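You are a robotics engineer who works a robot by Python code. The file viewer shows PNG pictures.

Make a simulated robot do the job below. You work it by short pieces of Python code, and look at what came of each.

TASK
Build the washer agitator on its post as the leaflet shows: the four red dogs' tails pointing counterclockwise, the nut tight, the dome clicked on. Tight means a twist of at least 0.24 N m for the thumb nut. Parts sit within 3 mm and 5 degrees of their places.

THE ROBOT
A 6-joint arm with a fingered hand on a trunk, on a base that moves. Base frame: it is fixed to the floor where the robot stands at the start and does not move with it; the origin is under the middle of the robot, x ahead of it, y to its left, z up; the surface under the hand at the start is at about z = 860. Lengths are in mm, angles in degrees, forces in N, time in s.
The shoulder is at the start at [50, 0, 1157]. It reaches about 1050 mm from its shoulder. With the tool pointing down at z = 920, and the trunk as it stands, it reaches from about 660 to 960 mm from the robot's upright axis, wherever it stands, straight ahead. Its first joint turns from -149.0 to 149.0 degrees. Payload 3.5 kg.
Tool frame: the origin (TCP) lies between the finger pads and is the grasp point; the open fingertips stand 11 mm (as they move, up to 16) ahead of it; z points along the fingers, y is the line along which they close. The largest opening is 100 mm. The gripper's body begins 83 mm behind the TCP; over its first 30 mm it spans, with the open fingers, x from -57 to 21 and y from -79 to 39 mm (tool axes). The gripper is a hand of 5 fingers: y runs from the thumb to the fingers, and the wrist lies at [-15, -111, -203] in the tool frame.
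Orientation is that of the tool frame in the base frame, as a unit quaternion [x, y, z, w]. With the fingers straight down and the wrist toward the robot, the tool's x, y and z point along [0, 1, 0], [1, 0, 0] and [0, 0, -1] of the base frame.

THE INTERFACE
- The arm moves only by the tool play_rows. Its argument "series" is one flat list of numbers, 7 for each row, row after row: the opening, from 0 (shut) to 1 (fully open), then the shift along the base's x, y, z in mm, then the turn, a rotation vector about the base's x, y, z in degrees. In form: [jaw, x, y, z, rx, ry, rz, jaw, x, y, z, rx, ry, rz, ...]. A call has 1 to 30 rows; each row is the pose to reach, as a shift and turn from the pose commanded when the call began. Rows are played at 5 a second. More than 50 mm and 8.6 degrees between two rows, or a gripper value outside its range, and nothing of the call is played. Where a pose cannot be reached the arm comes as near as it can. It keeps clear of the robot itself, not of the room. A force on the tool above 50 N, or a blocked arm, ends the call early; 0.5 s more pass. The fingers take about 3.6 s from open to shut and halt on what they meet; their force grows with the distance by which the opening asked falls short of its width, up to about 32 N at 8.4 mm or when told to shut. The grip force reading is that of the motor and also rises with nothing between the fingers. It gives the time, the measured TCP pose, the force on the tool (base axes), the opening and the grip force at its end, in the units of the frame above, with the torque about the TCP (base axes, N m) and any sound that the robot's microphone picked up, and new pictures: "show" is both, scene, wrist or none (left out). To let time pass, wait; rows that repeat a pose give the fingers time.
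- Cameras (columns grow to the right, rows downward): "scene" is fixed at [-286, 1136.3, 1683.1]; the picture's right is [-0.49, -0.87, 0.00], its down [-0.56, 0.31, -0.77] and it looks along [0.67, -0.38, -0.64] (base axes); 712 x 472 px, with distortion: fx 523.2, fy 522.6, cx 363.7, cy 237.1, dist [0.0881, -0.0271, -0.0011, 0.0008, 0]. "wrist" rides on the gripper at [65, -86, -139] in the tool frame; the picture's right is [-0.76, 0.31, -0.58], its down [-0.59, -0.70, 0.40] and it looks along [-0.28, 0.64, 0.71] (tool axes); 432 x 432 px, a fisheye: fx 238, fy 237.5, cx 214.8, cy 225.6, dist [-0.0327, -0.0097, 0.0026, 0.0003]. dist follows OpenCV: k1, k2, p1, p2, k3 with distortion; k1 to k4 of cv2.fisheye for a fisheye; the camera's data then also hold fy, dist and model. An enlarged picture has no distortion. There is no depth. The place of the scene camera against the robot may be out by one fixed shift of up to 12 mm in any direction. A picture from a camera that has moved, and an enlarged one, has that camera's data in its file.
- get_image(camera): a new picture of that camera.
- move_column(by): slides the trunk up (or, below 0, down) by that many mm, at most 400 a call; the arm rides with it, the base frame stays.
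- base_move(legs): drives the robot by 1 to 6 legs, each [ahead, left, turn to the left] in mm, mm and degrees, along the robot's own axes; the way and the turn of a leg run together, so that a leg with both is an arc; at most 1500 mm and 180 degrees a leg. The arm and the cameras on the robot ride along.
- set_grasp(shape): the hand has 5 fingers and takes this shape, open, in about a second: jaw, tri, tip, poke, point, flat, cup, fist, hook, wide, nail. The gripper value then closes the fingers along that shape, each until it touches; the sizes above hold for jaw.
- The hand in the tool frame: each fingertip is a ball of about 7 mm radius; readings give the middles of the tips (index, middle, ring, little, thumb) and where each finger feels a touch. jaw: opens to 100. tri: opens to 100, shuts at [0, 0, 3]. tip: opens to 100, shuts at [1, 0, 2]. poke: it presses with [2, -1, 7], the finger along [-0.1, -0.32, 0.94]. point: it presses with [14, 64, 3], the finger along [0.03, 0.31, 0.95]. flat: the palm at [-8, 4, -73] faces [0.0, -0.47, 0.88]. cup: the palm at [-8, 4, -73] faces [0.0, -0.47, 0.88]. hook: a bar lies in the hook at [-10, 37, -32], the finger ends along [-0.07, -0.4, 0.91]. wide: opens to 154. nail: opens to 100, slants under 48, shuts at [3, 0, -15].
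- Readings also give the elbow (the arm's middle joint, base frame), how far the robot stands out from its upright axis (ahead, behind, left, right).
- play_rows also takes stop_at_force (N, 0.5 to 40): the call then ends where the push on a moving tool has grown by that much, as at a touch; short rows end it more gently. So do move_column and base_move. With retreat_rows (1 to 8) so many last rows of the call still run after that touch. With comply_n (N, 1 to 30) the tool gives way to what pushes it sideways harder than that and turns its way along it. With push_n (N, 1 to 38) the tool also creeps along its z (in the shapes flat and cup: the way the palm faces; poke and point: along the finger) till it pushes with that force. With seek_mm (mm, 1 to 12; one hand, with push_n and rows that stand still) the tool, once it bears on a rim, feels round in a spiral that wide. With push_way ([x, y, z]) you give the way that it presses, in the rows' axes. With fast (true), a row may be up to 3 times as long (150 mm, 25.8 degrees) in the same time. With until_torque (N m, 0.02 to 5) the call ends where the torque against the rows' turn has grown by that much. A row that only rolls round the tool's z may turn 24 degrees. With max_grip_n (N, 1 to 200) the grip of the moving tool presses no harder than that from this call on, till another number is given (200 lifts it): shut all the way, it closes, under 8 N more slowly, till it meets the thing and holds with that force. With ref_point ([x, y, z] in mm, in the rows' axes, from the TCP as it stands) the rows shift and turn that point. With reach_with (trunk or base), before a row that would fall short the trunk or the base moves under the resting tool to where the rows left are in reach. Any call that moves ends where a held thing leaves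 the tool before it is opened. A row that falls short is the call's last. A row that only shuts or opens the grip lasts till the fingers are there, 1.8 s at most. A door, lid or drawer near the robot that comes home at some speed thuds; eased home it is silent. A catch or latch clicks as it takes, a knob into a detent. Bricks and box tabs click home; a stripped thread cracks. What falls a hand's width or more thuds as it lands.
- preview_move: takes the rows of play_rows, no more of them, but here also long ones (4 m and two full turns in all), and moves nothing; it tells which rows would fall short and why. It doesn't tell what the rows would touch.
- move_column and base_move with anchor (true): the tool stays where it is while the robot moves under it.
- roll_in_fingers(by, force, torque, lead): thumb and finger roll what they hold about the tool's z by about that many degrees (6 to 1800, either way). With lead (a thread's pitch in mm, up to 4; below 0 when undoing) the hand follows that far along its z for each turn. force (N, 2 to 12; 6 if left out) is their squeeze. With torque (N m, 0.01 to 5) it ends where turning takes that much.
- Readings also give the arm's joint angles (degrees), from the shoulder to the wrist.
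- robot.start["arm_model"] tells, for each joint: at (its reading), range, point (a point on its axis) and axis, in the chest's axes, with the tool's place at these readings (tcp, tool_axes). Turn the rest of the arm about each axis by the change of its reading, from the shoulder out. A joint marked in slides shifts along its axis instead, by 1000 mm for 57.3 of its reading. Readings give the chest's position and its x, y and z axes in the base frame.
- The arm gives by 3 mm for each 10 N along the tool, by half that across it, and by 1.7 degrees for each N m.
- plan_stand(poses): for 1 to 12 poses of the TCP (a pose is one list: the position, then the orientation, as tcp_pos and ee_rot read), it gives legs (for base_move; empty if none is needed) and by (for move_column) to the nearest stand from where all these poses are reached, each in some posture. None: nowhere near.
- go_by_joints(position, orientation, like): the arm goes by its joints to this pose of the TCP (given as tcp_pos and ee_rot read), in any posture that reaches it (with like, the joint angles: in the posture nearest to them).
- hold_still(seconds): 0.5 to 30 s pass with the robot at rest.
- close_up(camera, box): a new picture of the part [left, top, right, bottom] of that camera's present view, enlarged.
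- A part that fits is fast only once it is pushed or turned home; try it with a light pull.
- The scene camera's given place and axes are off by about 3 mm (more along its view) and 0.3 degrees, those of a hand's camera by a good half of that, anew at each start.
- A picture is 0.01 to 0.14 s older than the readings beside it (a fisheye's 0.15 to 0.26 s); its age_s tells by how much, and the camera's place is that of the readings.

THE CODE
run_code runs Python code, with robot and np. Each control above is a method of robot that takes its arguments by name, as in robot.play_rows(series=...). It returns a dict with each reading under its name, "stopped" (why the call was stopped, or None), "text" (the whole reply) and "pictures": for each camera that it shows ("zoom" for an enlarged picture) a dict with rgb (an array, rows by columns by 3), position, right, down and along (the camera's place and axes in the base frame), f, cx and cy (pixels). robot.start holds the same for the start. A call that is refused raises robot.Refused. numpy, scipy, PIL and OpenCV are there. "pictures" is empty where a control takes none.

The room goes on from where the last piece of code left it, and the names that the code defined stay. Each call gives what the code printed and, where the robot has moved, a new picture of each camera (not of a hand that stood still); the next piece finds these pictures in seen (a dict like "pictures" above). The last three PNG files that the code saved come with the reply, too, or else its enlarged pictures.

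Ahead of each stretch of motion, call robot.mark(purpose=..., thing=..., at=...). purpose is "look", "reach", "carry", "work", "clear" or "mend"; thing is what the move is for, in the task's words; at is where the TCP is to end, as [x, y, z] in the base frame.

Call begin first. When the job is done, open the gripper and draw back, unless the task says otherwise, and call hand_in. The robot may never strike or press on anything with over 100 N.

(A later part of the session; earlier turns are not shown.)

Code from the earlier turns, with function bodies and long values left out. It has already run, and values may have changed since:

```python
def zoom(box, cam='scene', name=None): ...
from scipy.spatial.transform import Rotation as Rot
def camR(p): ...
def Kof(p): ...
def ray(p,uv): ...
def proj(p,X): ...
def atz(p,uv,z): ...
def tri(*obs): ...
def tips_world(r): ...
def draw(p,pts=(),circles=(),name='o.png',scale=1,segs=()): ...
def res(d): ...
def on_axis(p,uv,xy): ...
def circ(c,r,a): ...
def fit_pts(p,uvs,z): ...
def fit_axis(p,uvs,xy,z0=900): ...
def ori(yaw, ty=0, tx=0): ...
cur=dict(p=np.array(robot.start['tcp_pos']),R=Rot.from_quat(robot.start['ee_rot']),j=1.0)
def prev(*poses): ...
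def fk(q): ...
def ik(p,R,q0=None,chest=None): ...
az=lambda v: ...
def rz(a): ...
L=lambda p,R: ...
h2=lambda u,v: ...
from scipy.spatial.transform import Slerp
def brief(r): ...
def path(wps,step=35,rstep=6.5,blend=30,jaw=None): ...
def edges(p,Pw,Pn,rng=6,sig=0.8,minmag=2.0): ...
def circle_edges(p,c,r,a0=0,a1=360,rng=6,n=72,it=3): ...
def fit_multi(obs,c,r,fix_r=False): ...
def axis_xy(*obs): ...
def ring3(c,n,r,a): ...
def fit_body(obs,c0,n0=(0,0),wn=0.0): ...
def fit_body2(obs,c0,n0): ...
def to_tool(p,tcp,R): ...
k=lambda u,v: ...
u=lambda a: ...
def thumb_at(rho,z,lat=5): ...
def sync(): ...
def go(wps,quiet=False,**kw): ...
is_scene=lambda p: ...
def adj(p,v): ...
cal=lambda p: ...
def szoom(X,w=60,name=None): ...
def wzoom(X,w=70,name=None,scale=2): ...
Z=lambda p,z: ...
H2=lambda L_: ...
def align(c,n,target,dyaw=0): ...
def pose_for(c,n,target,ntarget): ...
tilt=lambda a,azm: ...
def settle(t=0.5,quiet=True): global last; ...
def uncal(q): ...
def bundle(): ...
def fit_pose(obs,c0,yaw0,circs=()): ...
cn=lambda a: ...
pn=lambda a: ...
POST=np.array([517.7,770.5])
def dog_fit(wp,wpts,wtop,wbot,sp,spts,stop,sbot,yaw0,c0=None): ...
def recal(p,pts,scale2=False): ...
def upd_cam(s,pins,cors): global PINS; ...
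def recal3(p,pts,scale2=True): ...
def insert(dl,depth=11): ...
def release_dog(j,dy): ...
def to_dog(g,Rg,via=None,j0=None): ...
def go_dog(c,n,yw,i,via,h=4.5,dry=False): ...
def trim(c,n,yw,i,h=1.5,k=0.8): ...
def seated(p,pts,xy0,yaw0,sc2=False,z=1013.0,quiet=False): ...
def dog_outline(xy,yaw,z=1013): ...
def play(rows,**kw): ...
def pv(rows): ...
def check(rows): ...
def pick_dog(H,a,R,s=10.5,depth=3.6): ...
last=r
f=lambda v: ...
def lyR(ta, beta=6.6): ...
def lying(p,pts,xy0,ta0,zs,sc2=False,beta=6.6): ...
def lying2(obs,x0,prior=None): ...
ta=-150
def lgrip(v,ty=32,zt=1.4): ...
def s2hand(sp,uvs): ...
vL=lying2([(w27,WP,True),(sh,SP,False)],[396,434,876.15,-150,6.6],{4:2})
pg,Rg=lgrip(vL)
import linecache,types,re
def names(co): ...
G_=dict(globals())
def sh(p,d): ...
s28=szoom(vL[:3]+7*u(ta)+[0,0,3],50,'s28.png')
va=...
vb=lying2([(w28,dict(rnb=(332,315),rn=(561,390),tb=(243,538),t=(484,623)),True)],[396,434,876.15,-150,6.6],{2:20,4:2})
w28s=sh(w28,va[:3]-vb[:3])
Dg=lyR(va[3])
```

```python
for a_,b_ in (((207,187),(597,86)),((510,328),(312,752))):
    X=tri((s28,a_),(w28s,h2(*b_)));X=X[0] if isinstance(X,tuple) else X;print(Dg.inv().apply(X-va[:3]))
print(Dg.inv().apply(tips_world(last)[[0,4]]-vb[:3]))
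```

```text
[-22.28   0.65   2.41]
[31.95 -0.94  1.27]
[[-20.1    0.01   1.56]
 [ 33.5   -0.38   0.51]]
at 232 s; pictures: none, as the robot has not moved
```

```python
g=cur['p']+1.0*u(-151.3)
r=play([(0,g,Rg)]*2,max_grip_n=3.5);settle()
w29=wzoom(vL[:3]+7*u(ta),70,'w29.png');s29=szoom(vL[:3]+7*u(ta)+[0,0,3],50,'s29.png')
```

```text
t: 233.0 | tcp_pos: [393.5, 428.4, 877.2] | ee_rot: [0.477, 0.833, 0.191, -0.207] | ft_force: [0.1, -0.1, 0.8] | torque: [0.01, 0.04, 0.01] | width: 33.8 | grasp_force: 0.0 | shape: tip | fingertips: [[-0.5, 22.6, 3.4], [-8.2, -11.8, -31.7], [-23.7, -17.0, -40.1], [-32.6, -16.4, -48.1], [-0.2, -21.7, 3.6]] | joint angles: [25.0, 77.8, 0.0, 7.8, 54.3, -79.1, -56.0] | joints allow a turn about the tool's z of: [150.0, -10.0]
err [ 0.24  1.99 -0.53] [ 0.2  -0.27 -0.38]
at 234 s; pictures: scene, wrist, w29.png, s29.png
```

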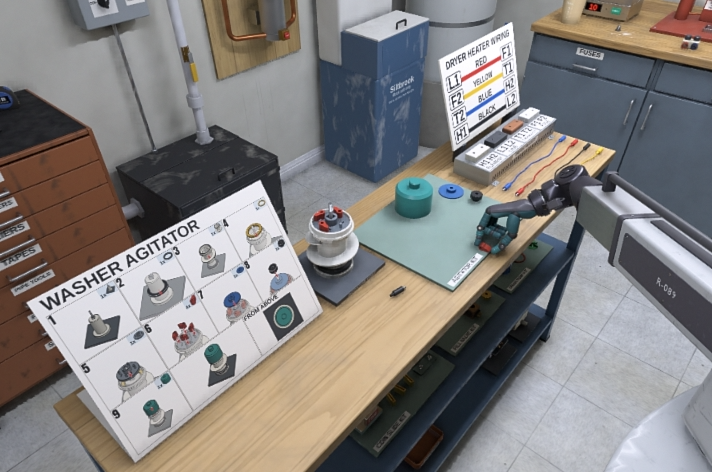

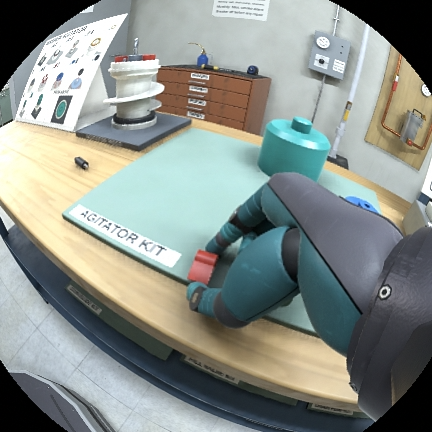

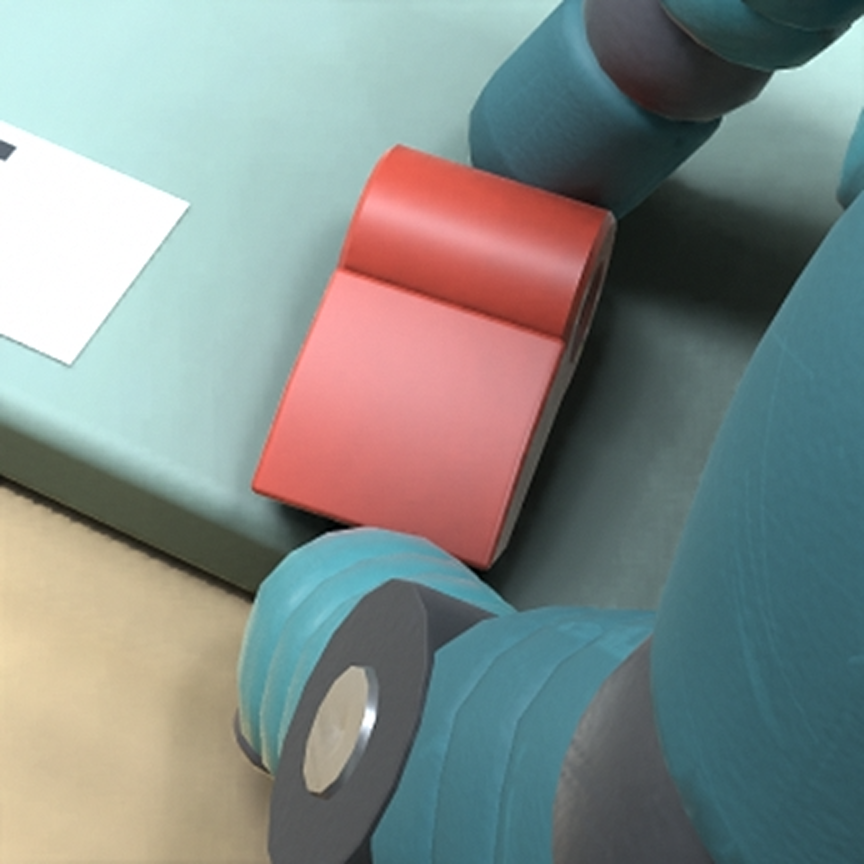

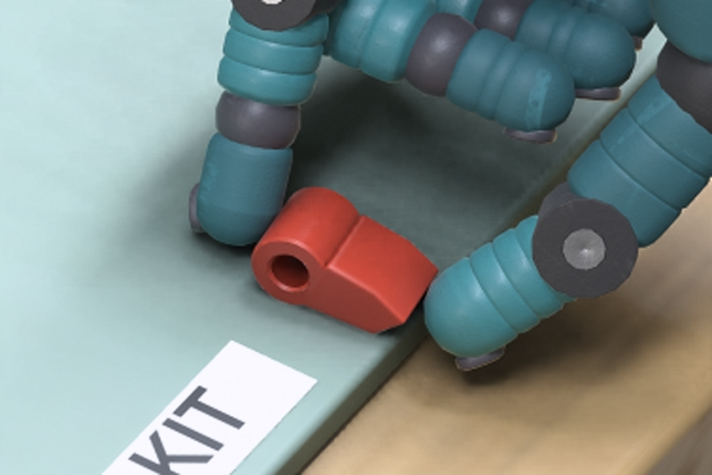

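```python
brief(last)
PC=np.array([0.5,0,3.0])
pc0=cur['p']+cur['R'].apply(PC)
pe=Z(pc0+62*u(22),869.4+9.6+4.0);Re=ori(62,-58)
sl=Slerp([0,1],Rot.concatenate([cur['R'],Re]))
rows=[]
N=15
for i in range(1,N+1):
    f_=np.interp(i,[0,1,2,N-1,N],[0,0.0,0.05,0.965,1]);fx=np.interp(i,[0,1,2,3,6,N-2,N],[0,0.0,0.08,0.25,0.65,1,1])
    z=np.interp(i,[0,1,2,4,9,N],[pc0[2],pc0[2]+5,pc0[2]+9,884.5,884.5,pe[2]])
    R_=sl(f_);rows.append((0,Z(pc0+(pe-pc0)*fx,z)-R_.apply(PC),R_))
print(check(rows))
q=None
for j,p_,R_ in rows:
    q,ok=ik(p_,R_,q);print(q.round(0),(p_+R_.apply([65,-86,-139])).round(0))
```

```text
t: 233.7 | tcp_pos: [393.5, 428.5, 877.3] | ee_rot: [0.477, 0.833, 0.191, -0.207] | ft_force: [0.4, -0.3, -0.8] | mean force: [-0.35, -0.07, 0.18] | torque: [0.01, -0.01, 0.0] | width: 32.0 | grasp_force: 3.0 | shape: tip | fingertips: [[-0.5, 22.6, 3.4], [-8.2, -11.8, -31.7], [-23.7, -17.0, -40.1], [-32.6, -16.4, -48.1], [-0.1, -19.0, 3.5]] | joint angles: [25.0, 77.8, 0.0, 7.8, 54.3, -79.1, -55.9]
15 rows; bad [] min [  10.05   72.03    0.      0.5    44.78  -79.69 -146.24] max [ 25.01  80.99   0.     7.63  68.02 -22.98 -55.5 ]
True
[ 25.  78.   0.   8.  54. -80. -56.] [ 312.  361. 1024.]
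[ 24.  79.   0.   7.  53. -78. -58.] [ 310.  369. 1027.]
[ 23.  80.   0.   7.  51. -74. -62.] [ 310.  383. 1025.]
[ 21.  81.   0.   6.  49. -70. -67.] [ 308.  396. 1021.]
[ 20.  81.   0.   6.  48. -66. -71.] [ 306.  408. 1015.]
[ 18.  81.   0.   5.  46. -61. -76.] [ 304.  419. 1008.]
[ 17.  81.   0.   4.  45. -57. -81.] [298. 427. 999.]
[ 16.  80.   0.   4.  45. -53. -86.] [292. 434. 989.]
[ 15.  80.   0.   3.  45. -48. -92.] [287. 440. 978.]
[ 14.  79.   0.   2.  45. -43. -98.] [283. 445. 966.]
[  13.   78.    0.    2.   47.  -38. -105.] [280. 449. 952.]
[  12.   76.    0.    1.   50.  -33. -114.] [278. 451. 939.]
[  11.   75.    0.    1.   55.  -28. -125.] [277. 451. 925.]
[  10.   73.    0.    1.   63.  -24. -139.] [274. 449. 910.]
[  10.   72.    0.    1.   68.  -23. -146.] [273. 448. 904.]
at 234 s; pictures: scene, wrist
```

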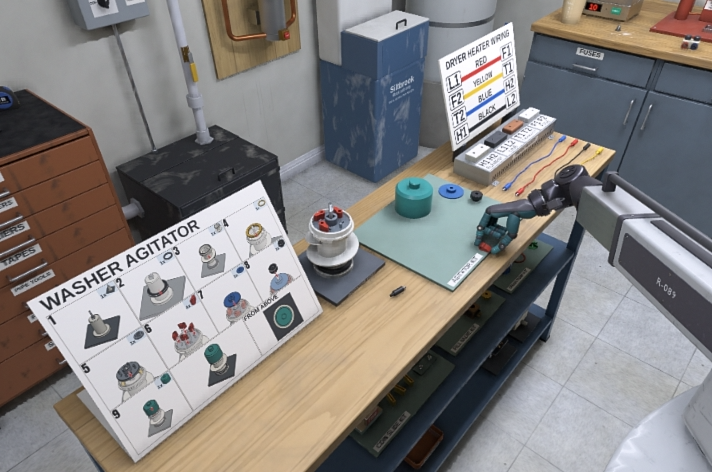

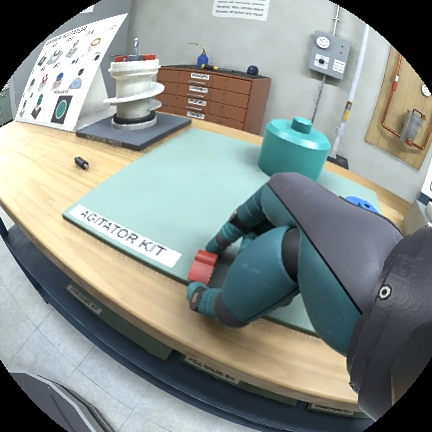

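```python
g=cur['p']+1.0*u(-151.3)
r=play([(0,g,Rg),(0,g+[0,0,0.3],Rg),(0,g+[0,0,1.5],Rg),(0,g+[0,0,5],Rg)],max_grip_n=4.5)
s29=szoom(vL[:3]+7*u(ta)+[0,0,3],50,'s29.png');w29=wzoom(vL[:3]+7*u(ta),70,'w29.png')
```

```text
t: 234.4 | tcp_pos: [394.0, 426.8, 878.5] | ee_rot: [0.477, 0.833, 0.191, -0.207] | ft_force: [0.1, 0.1, 0.0] | torque: [0.01, 0.01, 0.03] | width: 28.1 | grasp_force: 3.1 | shape: tip | fingertips: [[-0.1, 22.5, 3.7], [-9.2, -14.1, -36.4], [-22.9, -17.7, -44.6], [-32.1, -17.3, -53.7], [0.8, -16.5, 1.4]] | touch: [[0.3, 18.2, 3.1], -, -, -, [-0.5, -9.8, 2.7]] | joint angles: [25.0, 77.9, 0.0, 7.8, 54.3, -79.2, -55.8] | joints allow a turn about the tool's z of: [150.0, -10.0] | stopped in row 3: the held thing left the tool; the commanded pose is now the measured one
err [1.62 0.87 0.  ] [ 0.2  -0.27 -0.38]
!! command reset to measured pose: ['stopped in row 3: the held thing left the tool; the commanded pose is now the measured one']
at 234 s; pictures: scene, wrist, s29.png, w29.png
```

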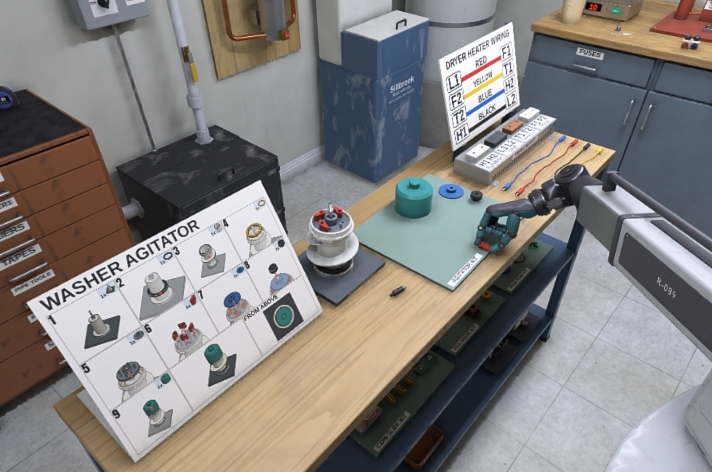

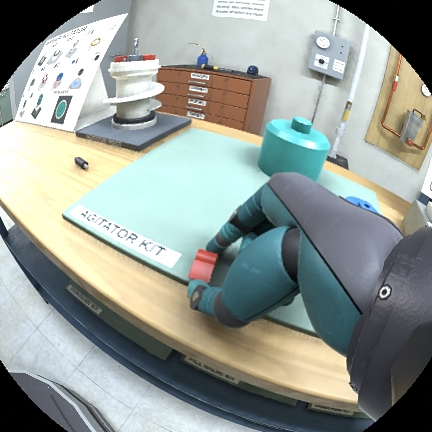

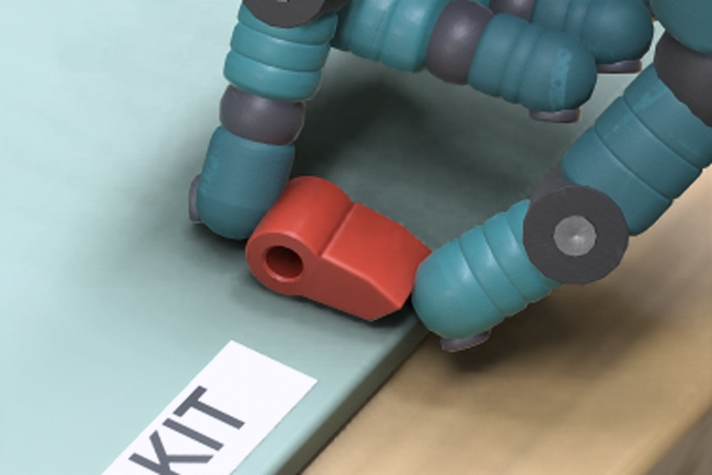

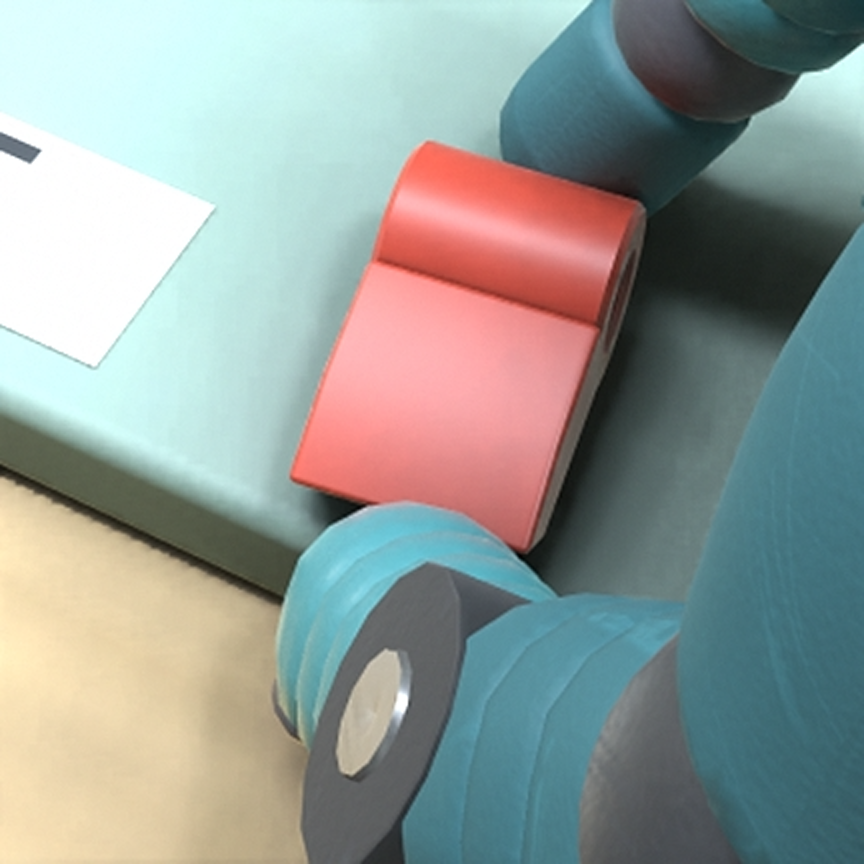

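```python
PC=np.array([0.2,4.0,3.0])
pc0=cur['p']+cur['R'].apply(PC)
pe=Z(pc0+62*u(22),869.4+9.6+4.0);Re=ori(62,-58)
sl=Slerp([0,1],Rot.concatenate([cur['R'],Re]))
rows=[]
for i in range(1,N+1):
    f_=np.interp(i,[0,1,2,N-1,N],[0,0.0,0.05,0.965,1]);fx=np.interp(i,[0,1,2,3,6,N-2,N],[0,0.0,0.08,0.25,0.65,1,1])
    z=np.interp(i,[0,1,2,4,9,N],[pc0[2],pc0[2]+4,pc0[2]+7.5,884.5,884.5,pe[2]])
    R_=sl(f_);rows.append((0,Z(pc0+(pe-pc0)*fx,z)-R_.apply(PC),R_))
assert check(rows)
robot.mark(purpose='mend',thing='fallen red dog',at=[float(v_) for v_ in rows[-1][1]])
r=play(rows)
s30=szoom(cur['p'],60,'s30.png');w30=wzoom(cur['p']+cur['R'].apply(PC),70,'w30.png')
```

```text
15 rows; bad [] min [  10.15   72.09    0.      0.65   45.11  -79.28 -146.18] max [ 25.03  80.84   0.     7.58  67.94 -23.1  -55.55]
t: 237.9 | tcp_pos: [450.8, 452.1, 886.4] | ee_rot: [0.211, 0.848, -0.119, 0.472] | ft_force: [-0.3, -0.9, -1.0] | torque: [0.01, 0.0, -0.01] | width: 27.8 | grasp_force: 3.2 | shape: tip | fingertips: [[-0.1, 22.5, 3.7], [-8.0, -14.2, -40.0], [-22.7, -18.8, -48.1], [-31.9, -17.2, -56.7], [0.8, -16.5, 1.4]] | touch: [[-0.1, 17.8, 2.5], -, -, -, [0.5, -10.1, 2.0]] | joint angles: [10.2, 72.1, 0.0, 0.7, 68.0, -23.0, -146.2] | joints allow a turn about the tool's z of: [10.0, -140.0]
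err [0.43 0.88 1.64] [-0.25 -0.14 -0.03]
at 238 s; pictures: scene, wrist, s30.png, w30.png
```

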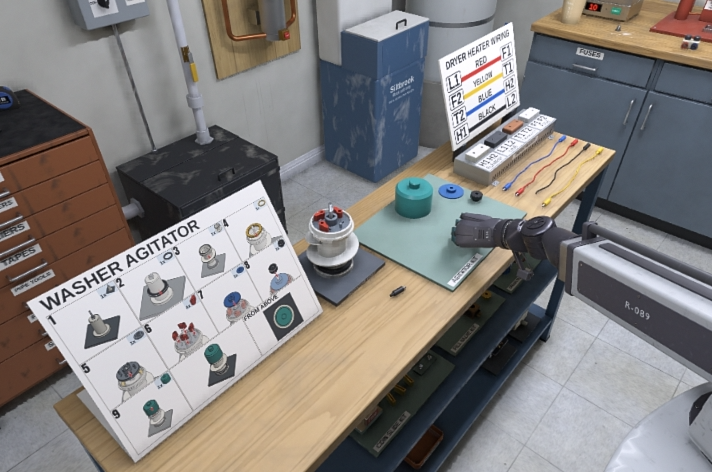

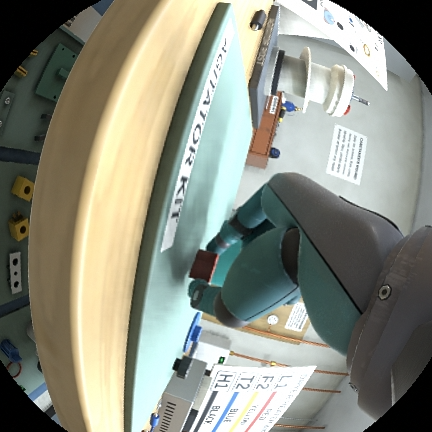

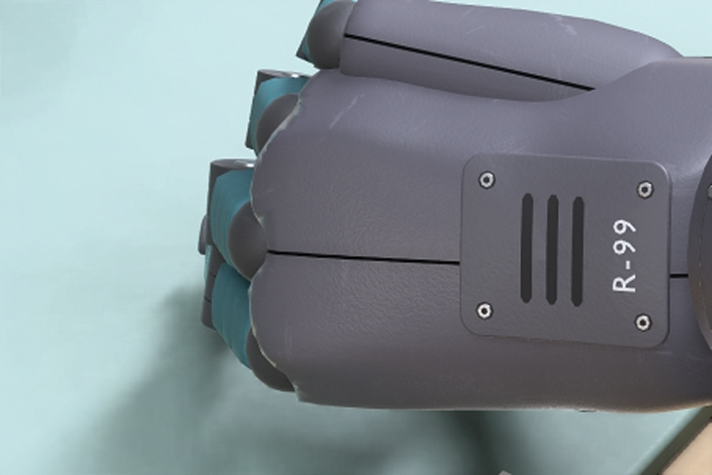

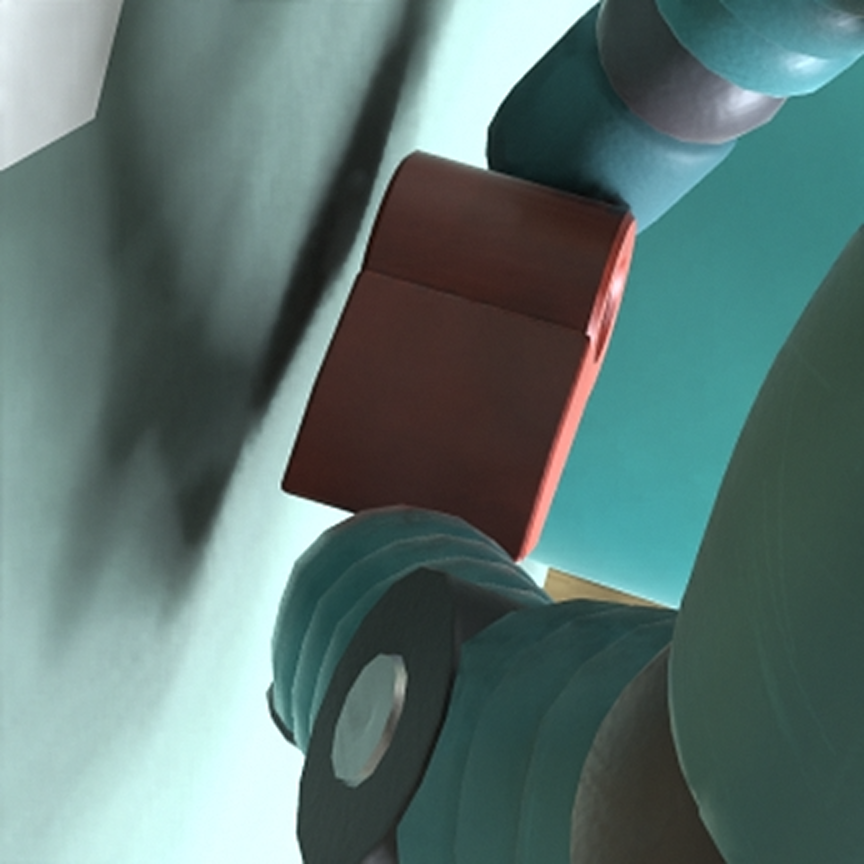

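```python
p=cur['p'].copy()
r=play([(0,p-[0,0,d_],Re) for d_ in (2,3.8,5,6)],stop_at_force=3)
p=cur['p'].copy()
r=play([(0.46,p,Re)]*2,max_grip_n=200);settle()
w31=wzoom(cur['p']+cur['R'].apply(PC),70,'w31.png')
```

```text
t: 239.1 | tcp_pos: [450.7, 451.5, 878.8] | ee_rot: [0.212, 0.848, -0.118, 0.471] | ft_force: [-0.6, 0.2, 1.1] | torque: [0.0, -0.01, 0.01] | width: 27.7 | grasp_force: 3.3 | shape: tip | fingertips: [[-0.1, 22.5, 3.7], [-8.0, -14.2, -40.0], [-22.7, -18.8, -48.1], [-31.9, -17.2, -56.7], [0.8, -16.5, 1.4]] | touch: [[0.9, 17.9, 2.6], -, -, -, [-0.4, -10.2, 1.0]] | joint angles: [10.2, 71.4, 0.0, 0.9, 69.6, -22.7, -147.9] | joints allow a turn about the tool's z of: [10.0, -150.0]
err [0.33 0.28 0.04] [-0.07 -0.08 -0.09]
t: 240.8 | tcp_pos: [450.9, 451.5, 878.6] | ee_rot: [0.212, 0.848, -0.118, 0.471] | ft_force: [0.6, 0.5, 0.5] | mean force: [-0.19, 0.03, 0.32] | torque: [-0.01, 0.0, 0.01] | width: 48.2 | grasp_force: 0.0 | shape: tip | fingertips: [[-0.5, 30.9, 4.4], [-8.6, -12.4, -32.1], [-24.5, -17.0, -40.8], [-33.2, -16.3, -49.0], [-0.8, -29.7, 2.5]] | joint angles: [10.2, 71.4, 0.0, 0.9, 69.5, -22.7, -147.8] | joints allow a turn about the tool's z of: [10.0, -150.0]
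err [ 0.53  0.28 -0.16] [-0.07 -0.08 -0.09]
at 241 s; pictures: scene, wrist, w31.png
```

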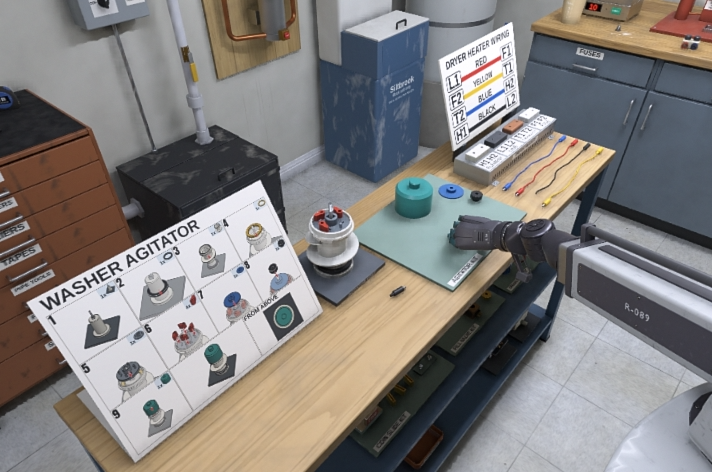

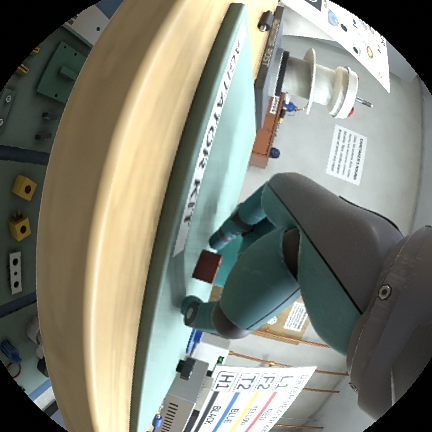

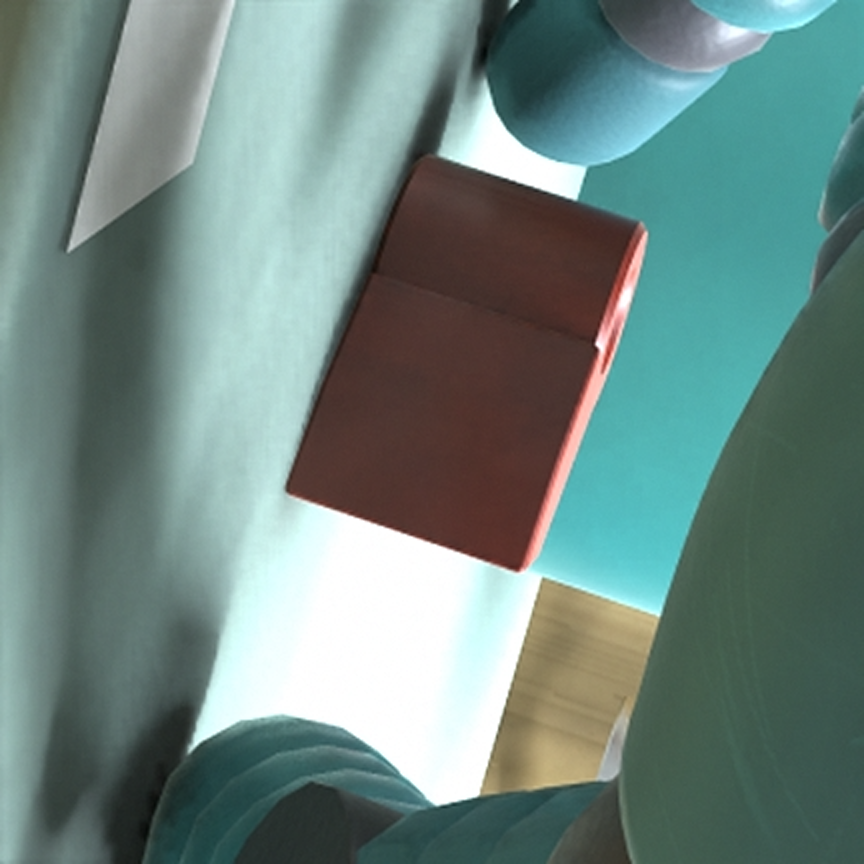

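```python
pc=cur['p']+Re.apply([0.2,4,2.5]);Hd=Z(pc+6.8*u(62),885.4);Rp=ori(-28);gp=Hd+12.5*u(-118)-Rp.apply([2.3,2.2,0])
p0=cur['p'].copy()
rows=path([(p0+[0,0,24],Re),(Z(gp+[4,0,0],912),ori(35,-22)),(Z(gp,910),ori(-25)),(Z(gp,903),Rp)],step=20,rstep=7.6,blend=10)
rows=[(0.46 if i<3 else 0.26,a_,b_) for i,(j,a_,b_) in enumerate(rows)];assert check(rows)
robot.mark(purpose='reach',thing='red dog',at=[float(gp[0]),float(gp[1]),884.0])
r=play(rows,quiet=True);settle(quiet=False)
w32=wzoom(Hd+6*u(-118),70,'w32.png');s32=szoom(Hd+6*u(-118),50,'s32.png');sD=szoom(np.r_[POST,1008],50,'sD.png')
```

```text
17 rows; bad [] min [   2.74   72.64    0.      0.43  -19.12  -52.07 -144.93] max [ 10.19  85.26   0.     4.19  66.79 -23.35  32.74]
t: 245.6 | tcp_pos: [448.1, 449.6, 902.6] | ee_rot: [0.857, 0.515, 0.0, -0.001] | ft_force: [-0.4, -0.7, -0.2] | mean force: [0.15, -0.13, 0.16] | torque: [0.01, 0.0, 0.01] | width: 25.0 | grasp_force: 0.0 | shape: tip | fingertips: [[0.9, 20.2, 3.9], [-8.2, -11.5, -32.1], [-24.1, -16.1, -40.8], [-33.2, -16.3, -49.0], [0.6, -20.9, 2.5]] | joint angles: [2.8, 84.8, 0.0, 4.3, -18.9, -52.2, 32.6]
at 246 s; pictures: scene, wrist, w32.png, s32.png, sD.png
```

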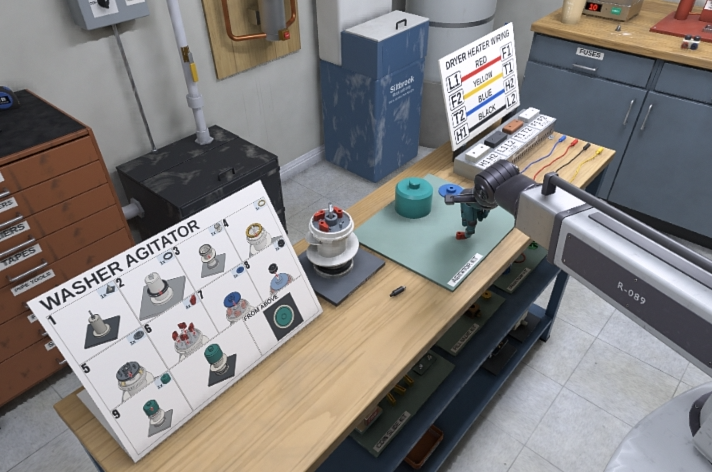

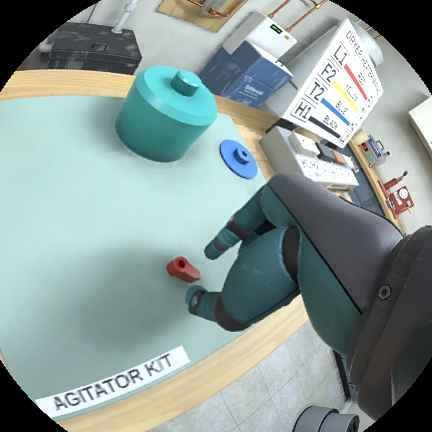

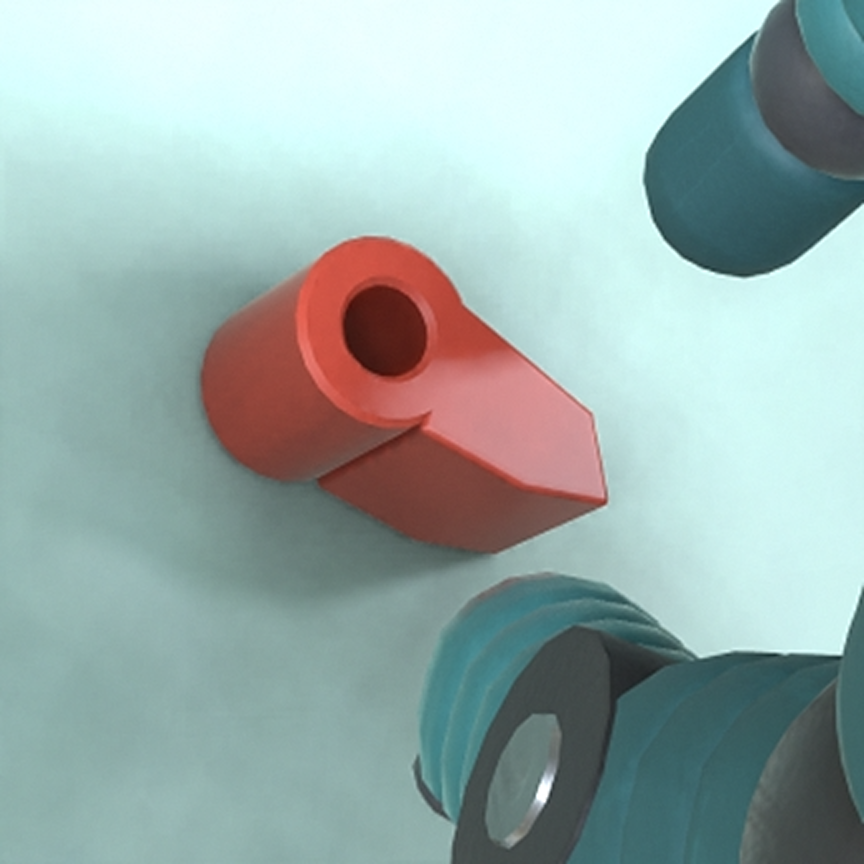

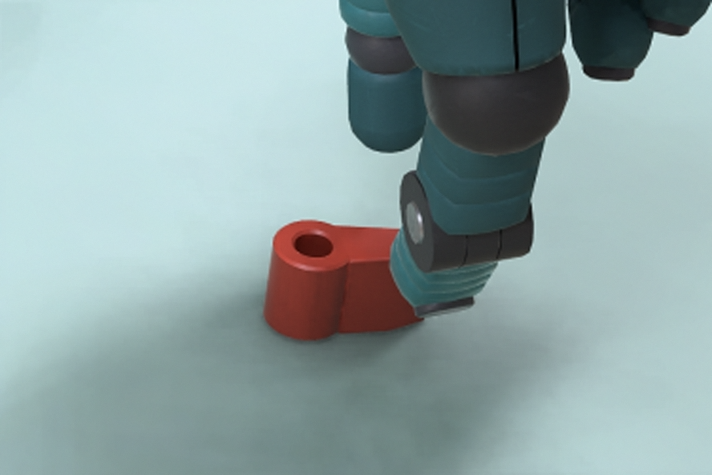

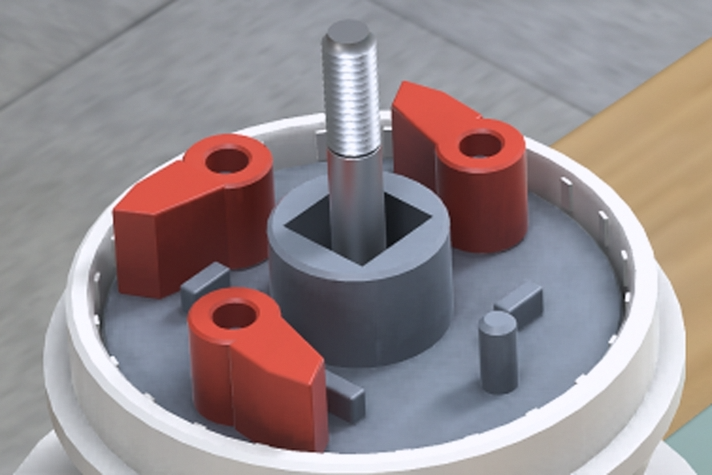

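```python
upd_cam(sD,{2:(497,320)},dict(c67=(285,226),c157=(362,266),c247=(432,217)))
vd=seated(w32,dict(h=(388,327),t=(607,498),lc=(592,413),rc=(528,485),ln=(465,307),rn=(430,420)),Hd,-118,True,885.4)
print(atz(s32,(313,243),885.1))
Rp=ori(vd[2]+90);print(vd[2]+90)
g=pick_dog(np.r_[vd[:2],885.4],vd[2],Rp,s=12.5,depth=4.0)
settle()
w33=wzoom(Hd+6*u(-118),70,'w33.png');s33=szoom(Hd+6*u(-118),50,'s33.png')
```

```text
[array([ 543.15,  779.76, 1009.1 ]), array([ 508.45,  795.89, 1009.1 ]), array([ 491.85,  760.86, 1009.1 ]), array([ 528.18,  745.18, 1009.1 ])]
seated [ 460.93  456.3  -122.23] 0.94
[460.69 459.5  885.1 ]
-32.225829874605054
t: 251.8 | tcp_pos: [452.0, 444.8, 884.3] | ee_rot: [0.874, 0.486, 0.0, 0.001] | ft_force: [0.2, 0.2, -0.1] | mean force: [0.01, -0.07, -0.01] | torque: [-0.04, -0.03, -0.02] | width: 0.1 | grasp_force: 7.2 | shape: tip | fingertips: [[3.3, 1.8, -0.4], [-9.0, -12.0, -35.0], [-23.4, -17.5, -46.1], [-31.7, -16.9, -55.0], [-0.1, -6.6, 3.7]] | joint angles: [2.5, 82.9, 0.0, 4.8, -22.1, -51.9, 38.5] | joints allow a turn about the tool's z of: [110.0, -170.0]
err [0.   2.05 0.1 ] [-0.1  -0.06  0.38]
at 253 s; pictures: scene, wrist, w33.png, s33.png
```

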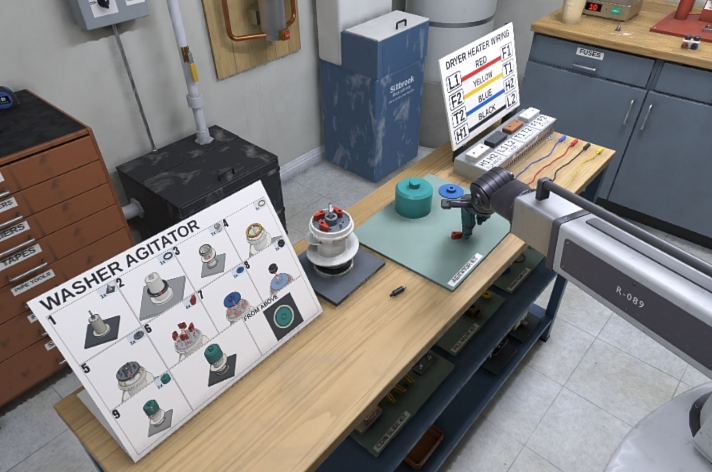

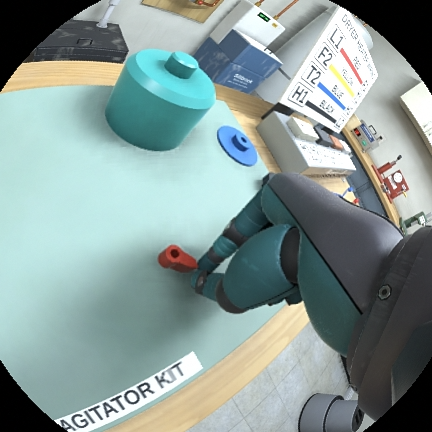

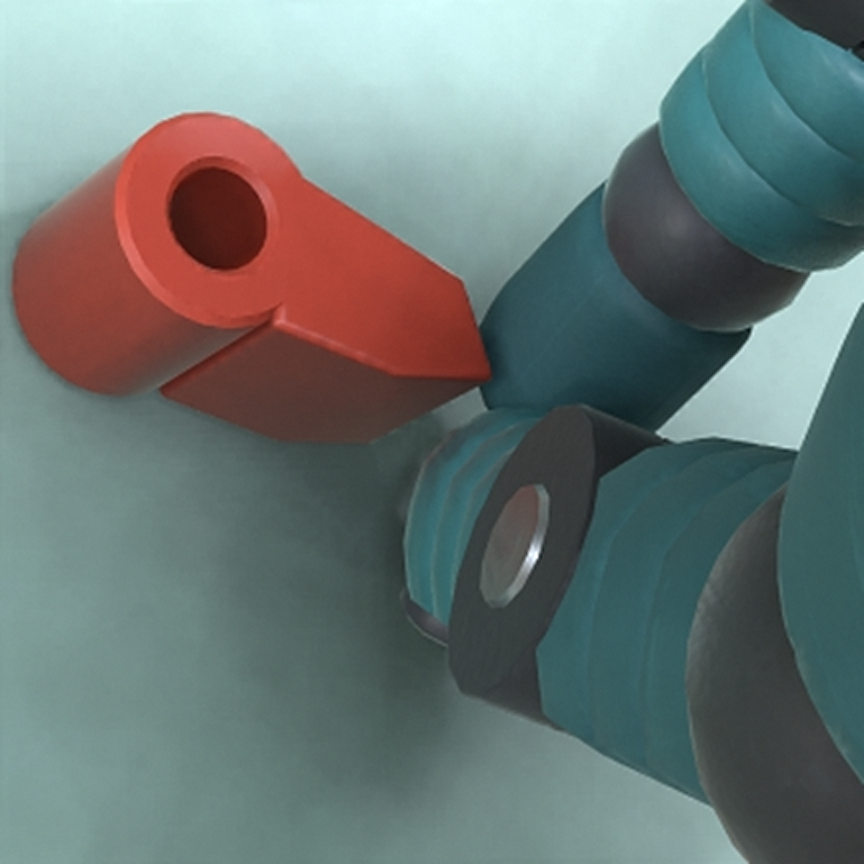

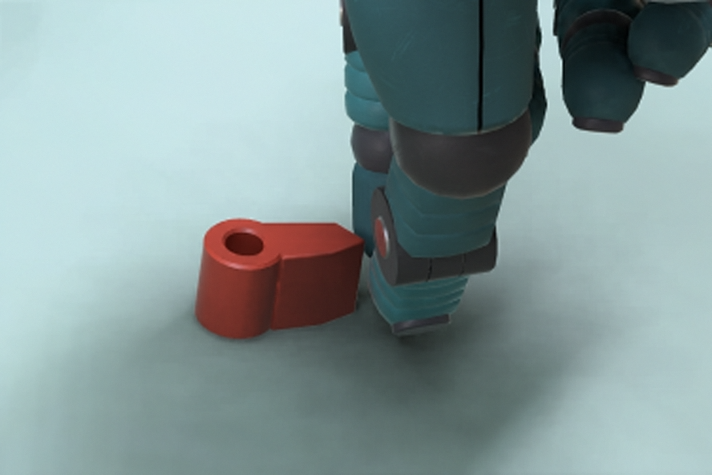

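```python
vd=seated(w33,dict(h=(222,214),t=(491,376),lc=(462,279),rc=(393,371),ln=(303,177),rn=(286,310)),Hd,-118,True,885.4)
vs_=seated(s33,dict(h=(243,241),t=(364,241),lc=(334,223),rc=(328,255),ln=(266,224),rn=(279,256)),Hd,-118,False,885.4)
a_=(vd[2]+vs_[2])/2;Rp=ori(a_+90);err=np.array(last['tcp_pos'])-cur['p']
g=np.r_[vd[:2],885.4]+10.0*u(a_)+0.7*u(a_+90)-Rp.apply([2.3,0.5,0])-err;g[2]=cur['p'][2]
p=cur['p'].copy();R=cur['R'];sl=Slerp([0,1],Rot.concatenate([R,Rp]))
robot.mark(purpose='mend',thing='red dog',at=[float(v_) for v_ in g])
r=play([(0.27,p,R),(0.27,p+(g-p)*0.3,sl(0.3)),(0.27,p+(g-p)*0.8,sl(0.8)),(0.27,g,Rp)],max_grip_n=200);settle()
w34=wzoom(g+[0,0,-2],70,'w34.png');s34=szoom(g+[0,0,-2],50,'s34.png')
```

```text
seated [ 466.02  467.6  -118.28] 1.87
seated [ 466.69  469.76 -120.35] 1.67
t: 254.7 | tcp_pos: [460.6, 456.7, 884.0] | ee_rot: [0.864, 0.504, -0.001, 0.001] | ft_force: [-0.2, 0.1, -0.2] | torque: [-0.01, 0.03, 0.02] | width: 26.2 | grasp_force: 0.1 | shape: tip | fingertips: [[0.6, 19.9, 4.6], [-8.4, -12.6, -33.2], [-24.5, -17.1, -41.4], [-33.0, -16.0, -48.9], [-0.1, -21.0, 3.3]] | joint angles: [1.7, 82.9, 0.0, 5.1, -21.4, -51.3, 36.5] | joints allow a turn about the tool's z of: [110.0, -160.0]
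err [ 0.42  1.98 -0.2 ] [-0.16  0.04 -0.17]
at 255 s; pictures: scene, wrist, w34.png, s34.png
```

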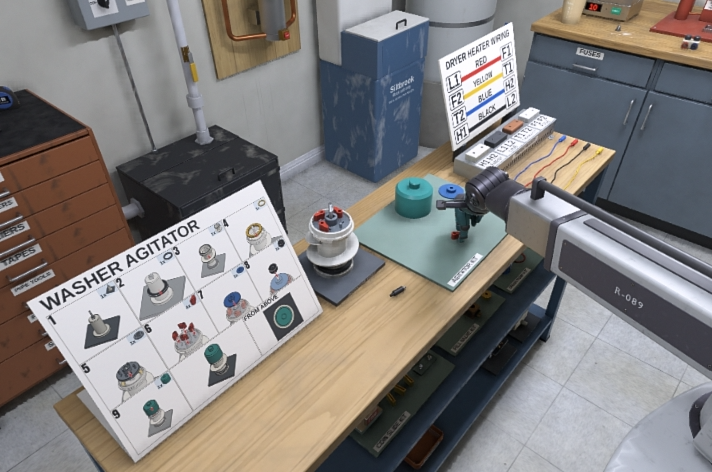

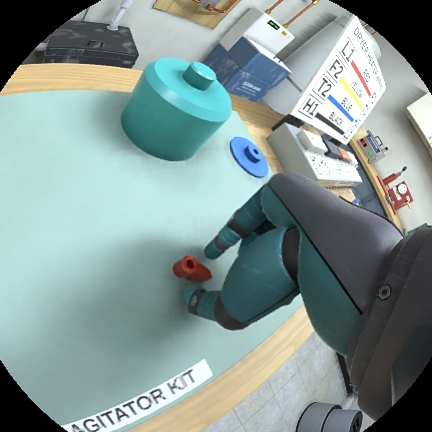

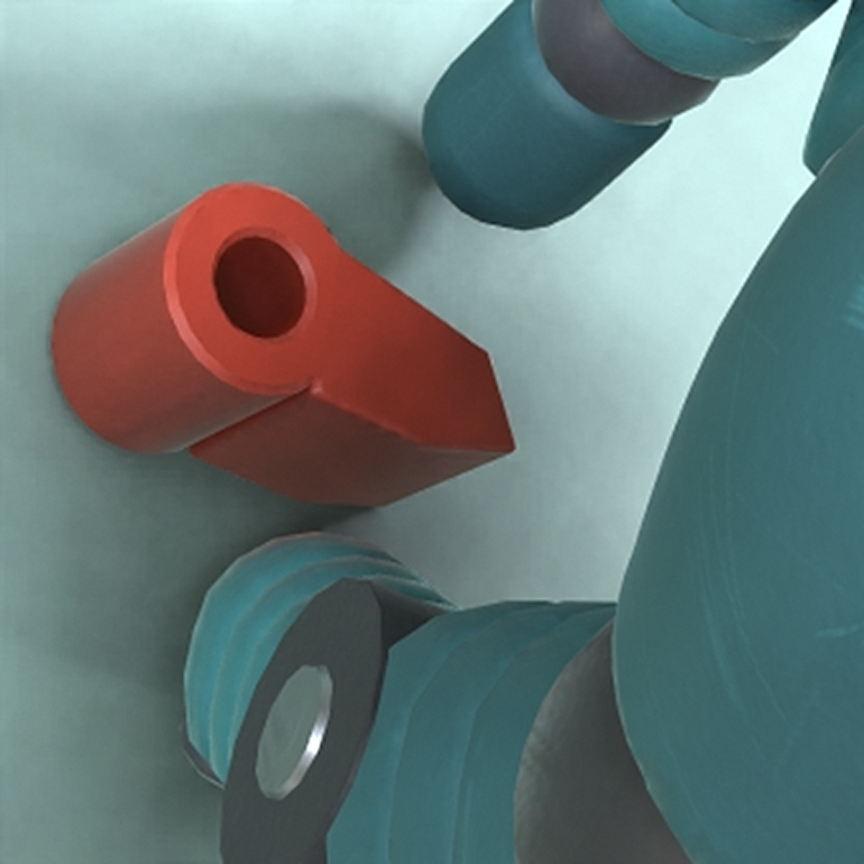

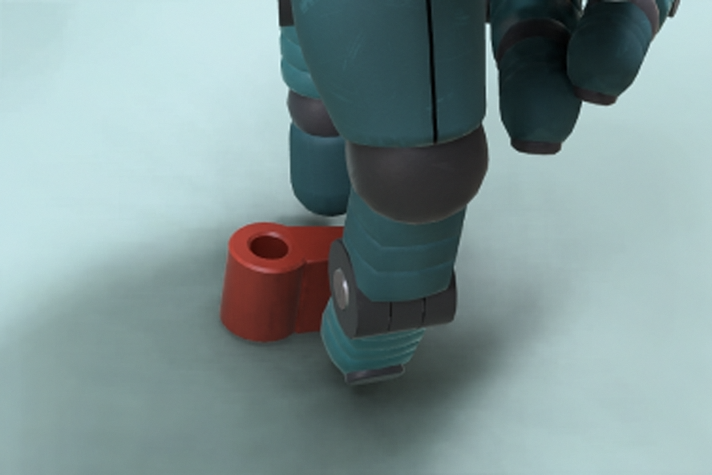

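```python
vd=seated(w34,dict(h=(265,283),t=(515,447),lc=(488,352),rc=(421,444),ln=(340,247),rn=(322,379)),Hd,-118,True,885.4)
print(atz(s34,(268,244),885.1))
for dz in (-2,0,2):
    vv=seated(w34,dict(h=(265,283),t=(515,447),lc=(488,352),rc=(421,444),ln=(340,247),rn=(322,379),tb=(385,504),rnb=(190,450)),Hd,-118,True,885.4+dz)
    ws=sh(w34,np.r_[vs_[:2]-vv[:2],-dz]);X=tri((s34,(330,176)),(ws,h2(518,134)));print(dz,rz(-a_).apply(X[0]-np.r_[vs_[:2],885.4]),X[1:])
for X in tips_world(last)[[0,4]]: print(rz(-a_).apply(X-np.r_[vs_[:2],885.4]),proj(s34,X)[0],proj(w34,X)[0]*2)
```

```text
seated [ 465.72  467.69 -118.44] 1.84
[467.01 469.37 885.1 ]
seated [ 466.22  466.41 -118.36] 1.82
-2 [14.59 24.63 -4.75] ([0.02, 0.02],)
seated [ 465.6   467.74 -118.19] 1.82
0 [14.42 24.08 -4.36] ([0.08, 0.08],)
seated [ 464.98  469.06 -118.01] 2.04
2 [14.25 23.53 -3.96] ([0.14, 0.14],)
[14.06 21.   -5.97] [328.95 194.72] [462.81 154.46]
[ 14.67 -19.9   -4.73] [367.45 340.62] [263.91 684.6 ]
at 255 s; pictures: none, as the robot has not moved
```

```python
g=cur['p']-3.0*u(a_)
r=play([(0.27,g,Rp)],quiet=True)
r=play([(0,g,Rp)]*2,max_grip_n=7);settle(quiet=False)
w35=wzoom(g+[0,0,-4]-4*u(a_),70,'w35.png');s35=szoom(g+[0,0,-2],50,'s35.png')
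```

```text
t: 258.5 | tcp_pos: [461.1, 458.2, 882.7] | ee_rot: [0.864, 0.504, -0.001, 0.002] | ft_force: [-0.8, -0.3, -0.2] | mean force: [-0.02, 0.08, -0.13] | torque: [-0.03, 0.02, -0.01] | width: 11.1 | grasp_force: 7.2 | shape: tip | fingertips: [[1.1, 15.4, 3.5], [-9.4, -11.0, -35.6], [-23.3, -20.0, -49.9], [-31.0, -16.9, -59.8], [2.5, -3.8, 2.8]] | touch: [[0.9, 10.1, 2.6], -, -, -, [1.3, 1.9, 2.9]] | joint angles: [1.4, 82.9, 0.0, 5.2, -21.5, -51.3, 36.8] | joints allow a turn about the tool's z of: [110.0, -160.0]
err [-0.54  0.86 -1.5 ] [-0.26 -0.02 -0.17]
t: 259.0 | tcp_pos: [461.1, 458.2, 882.7] | ee_rot: [0.864, 0.504, -0.001, 0.002] | ft_force: [-0.2, -0.3, 0.0] | mean force: [-0.39, -0.34, -0.01] | torque: [0.01, 0.01, 0.03] | width: 10.7 | grasp_force: 6.6 | shape: tip | fingertips: [[1.1, 15.4, 3.5], [-8.8, -12.0, -37.9], [-22.7, -20.2, -52.7], [-32.0, -16.6, -61.6], [1.6, -3.2, 3.2]] | touch: [[1.0, 10.4, 3.0], -, -, -, [2.0, 1.5, 3.2]] | joint angles: [1.4, 82.9, 0.0, 5.2, -21.5, -51.3, 36.8]
at 259 s; pictures: scene, wrist, w35.png, s35.png
```

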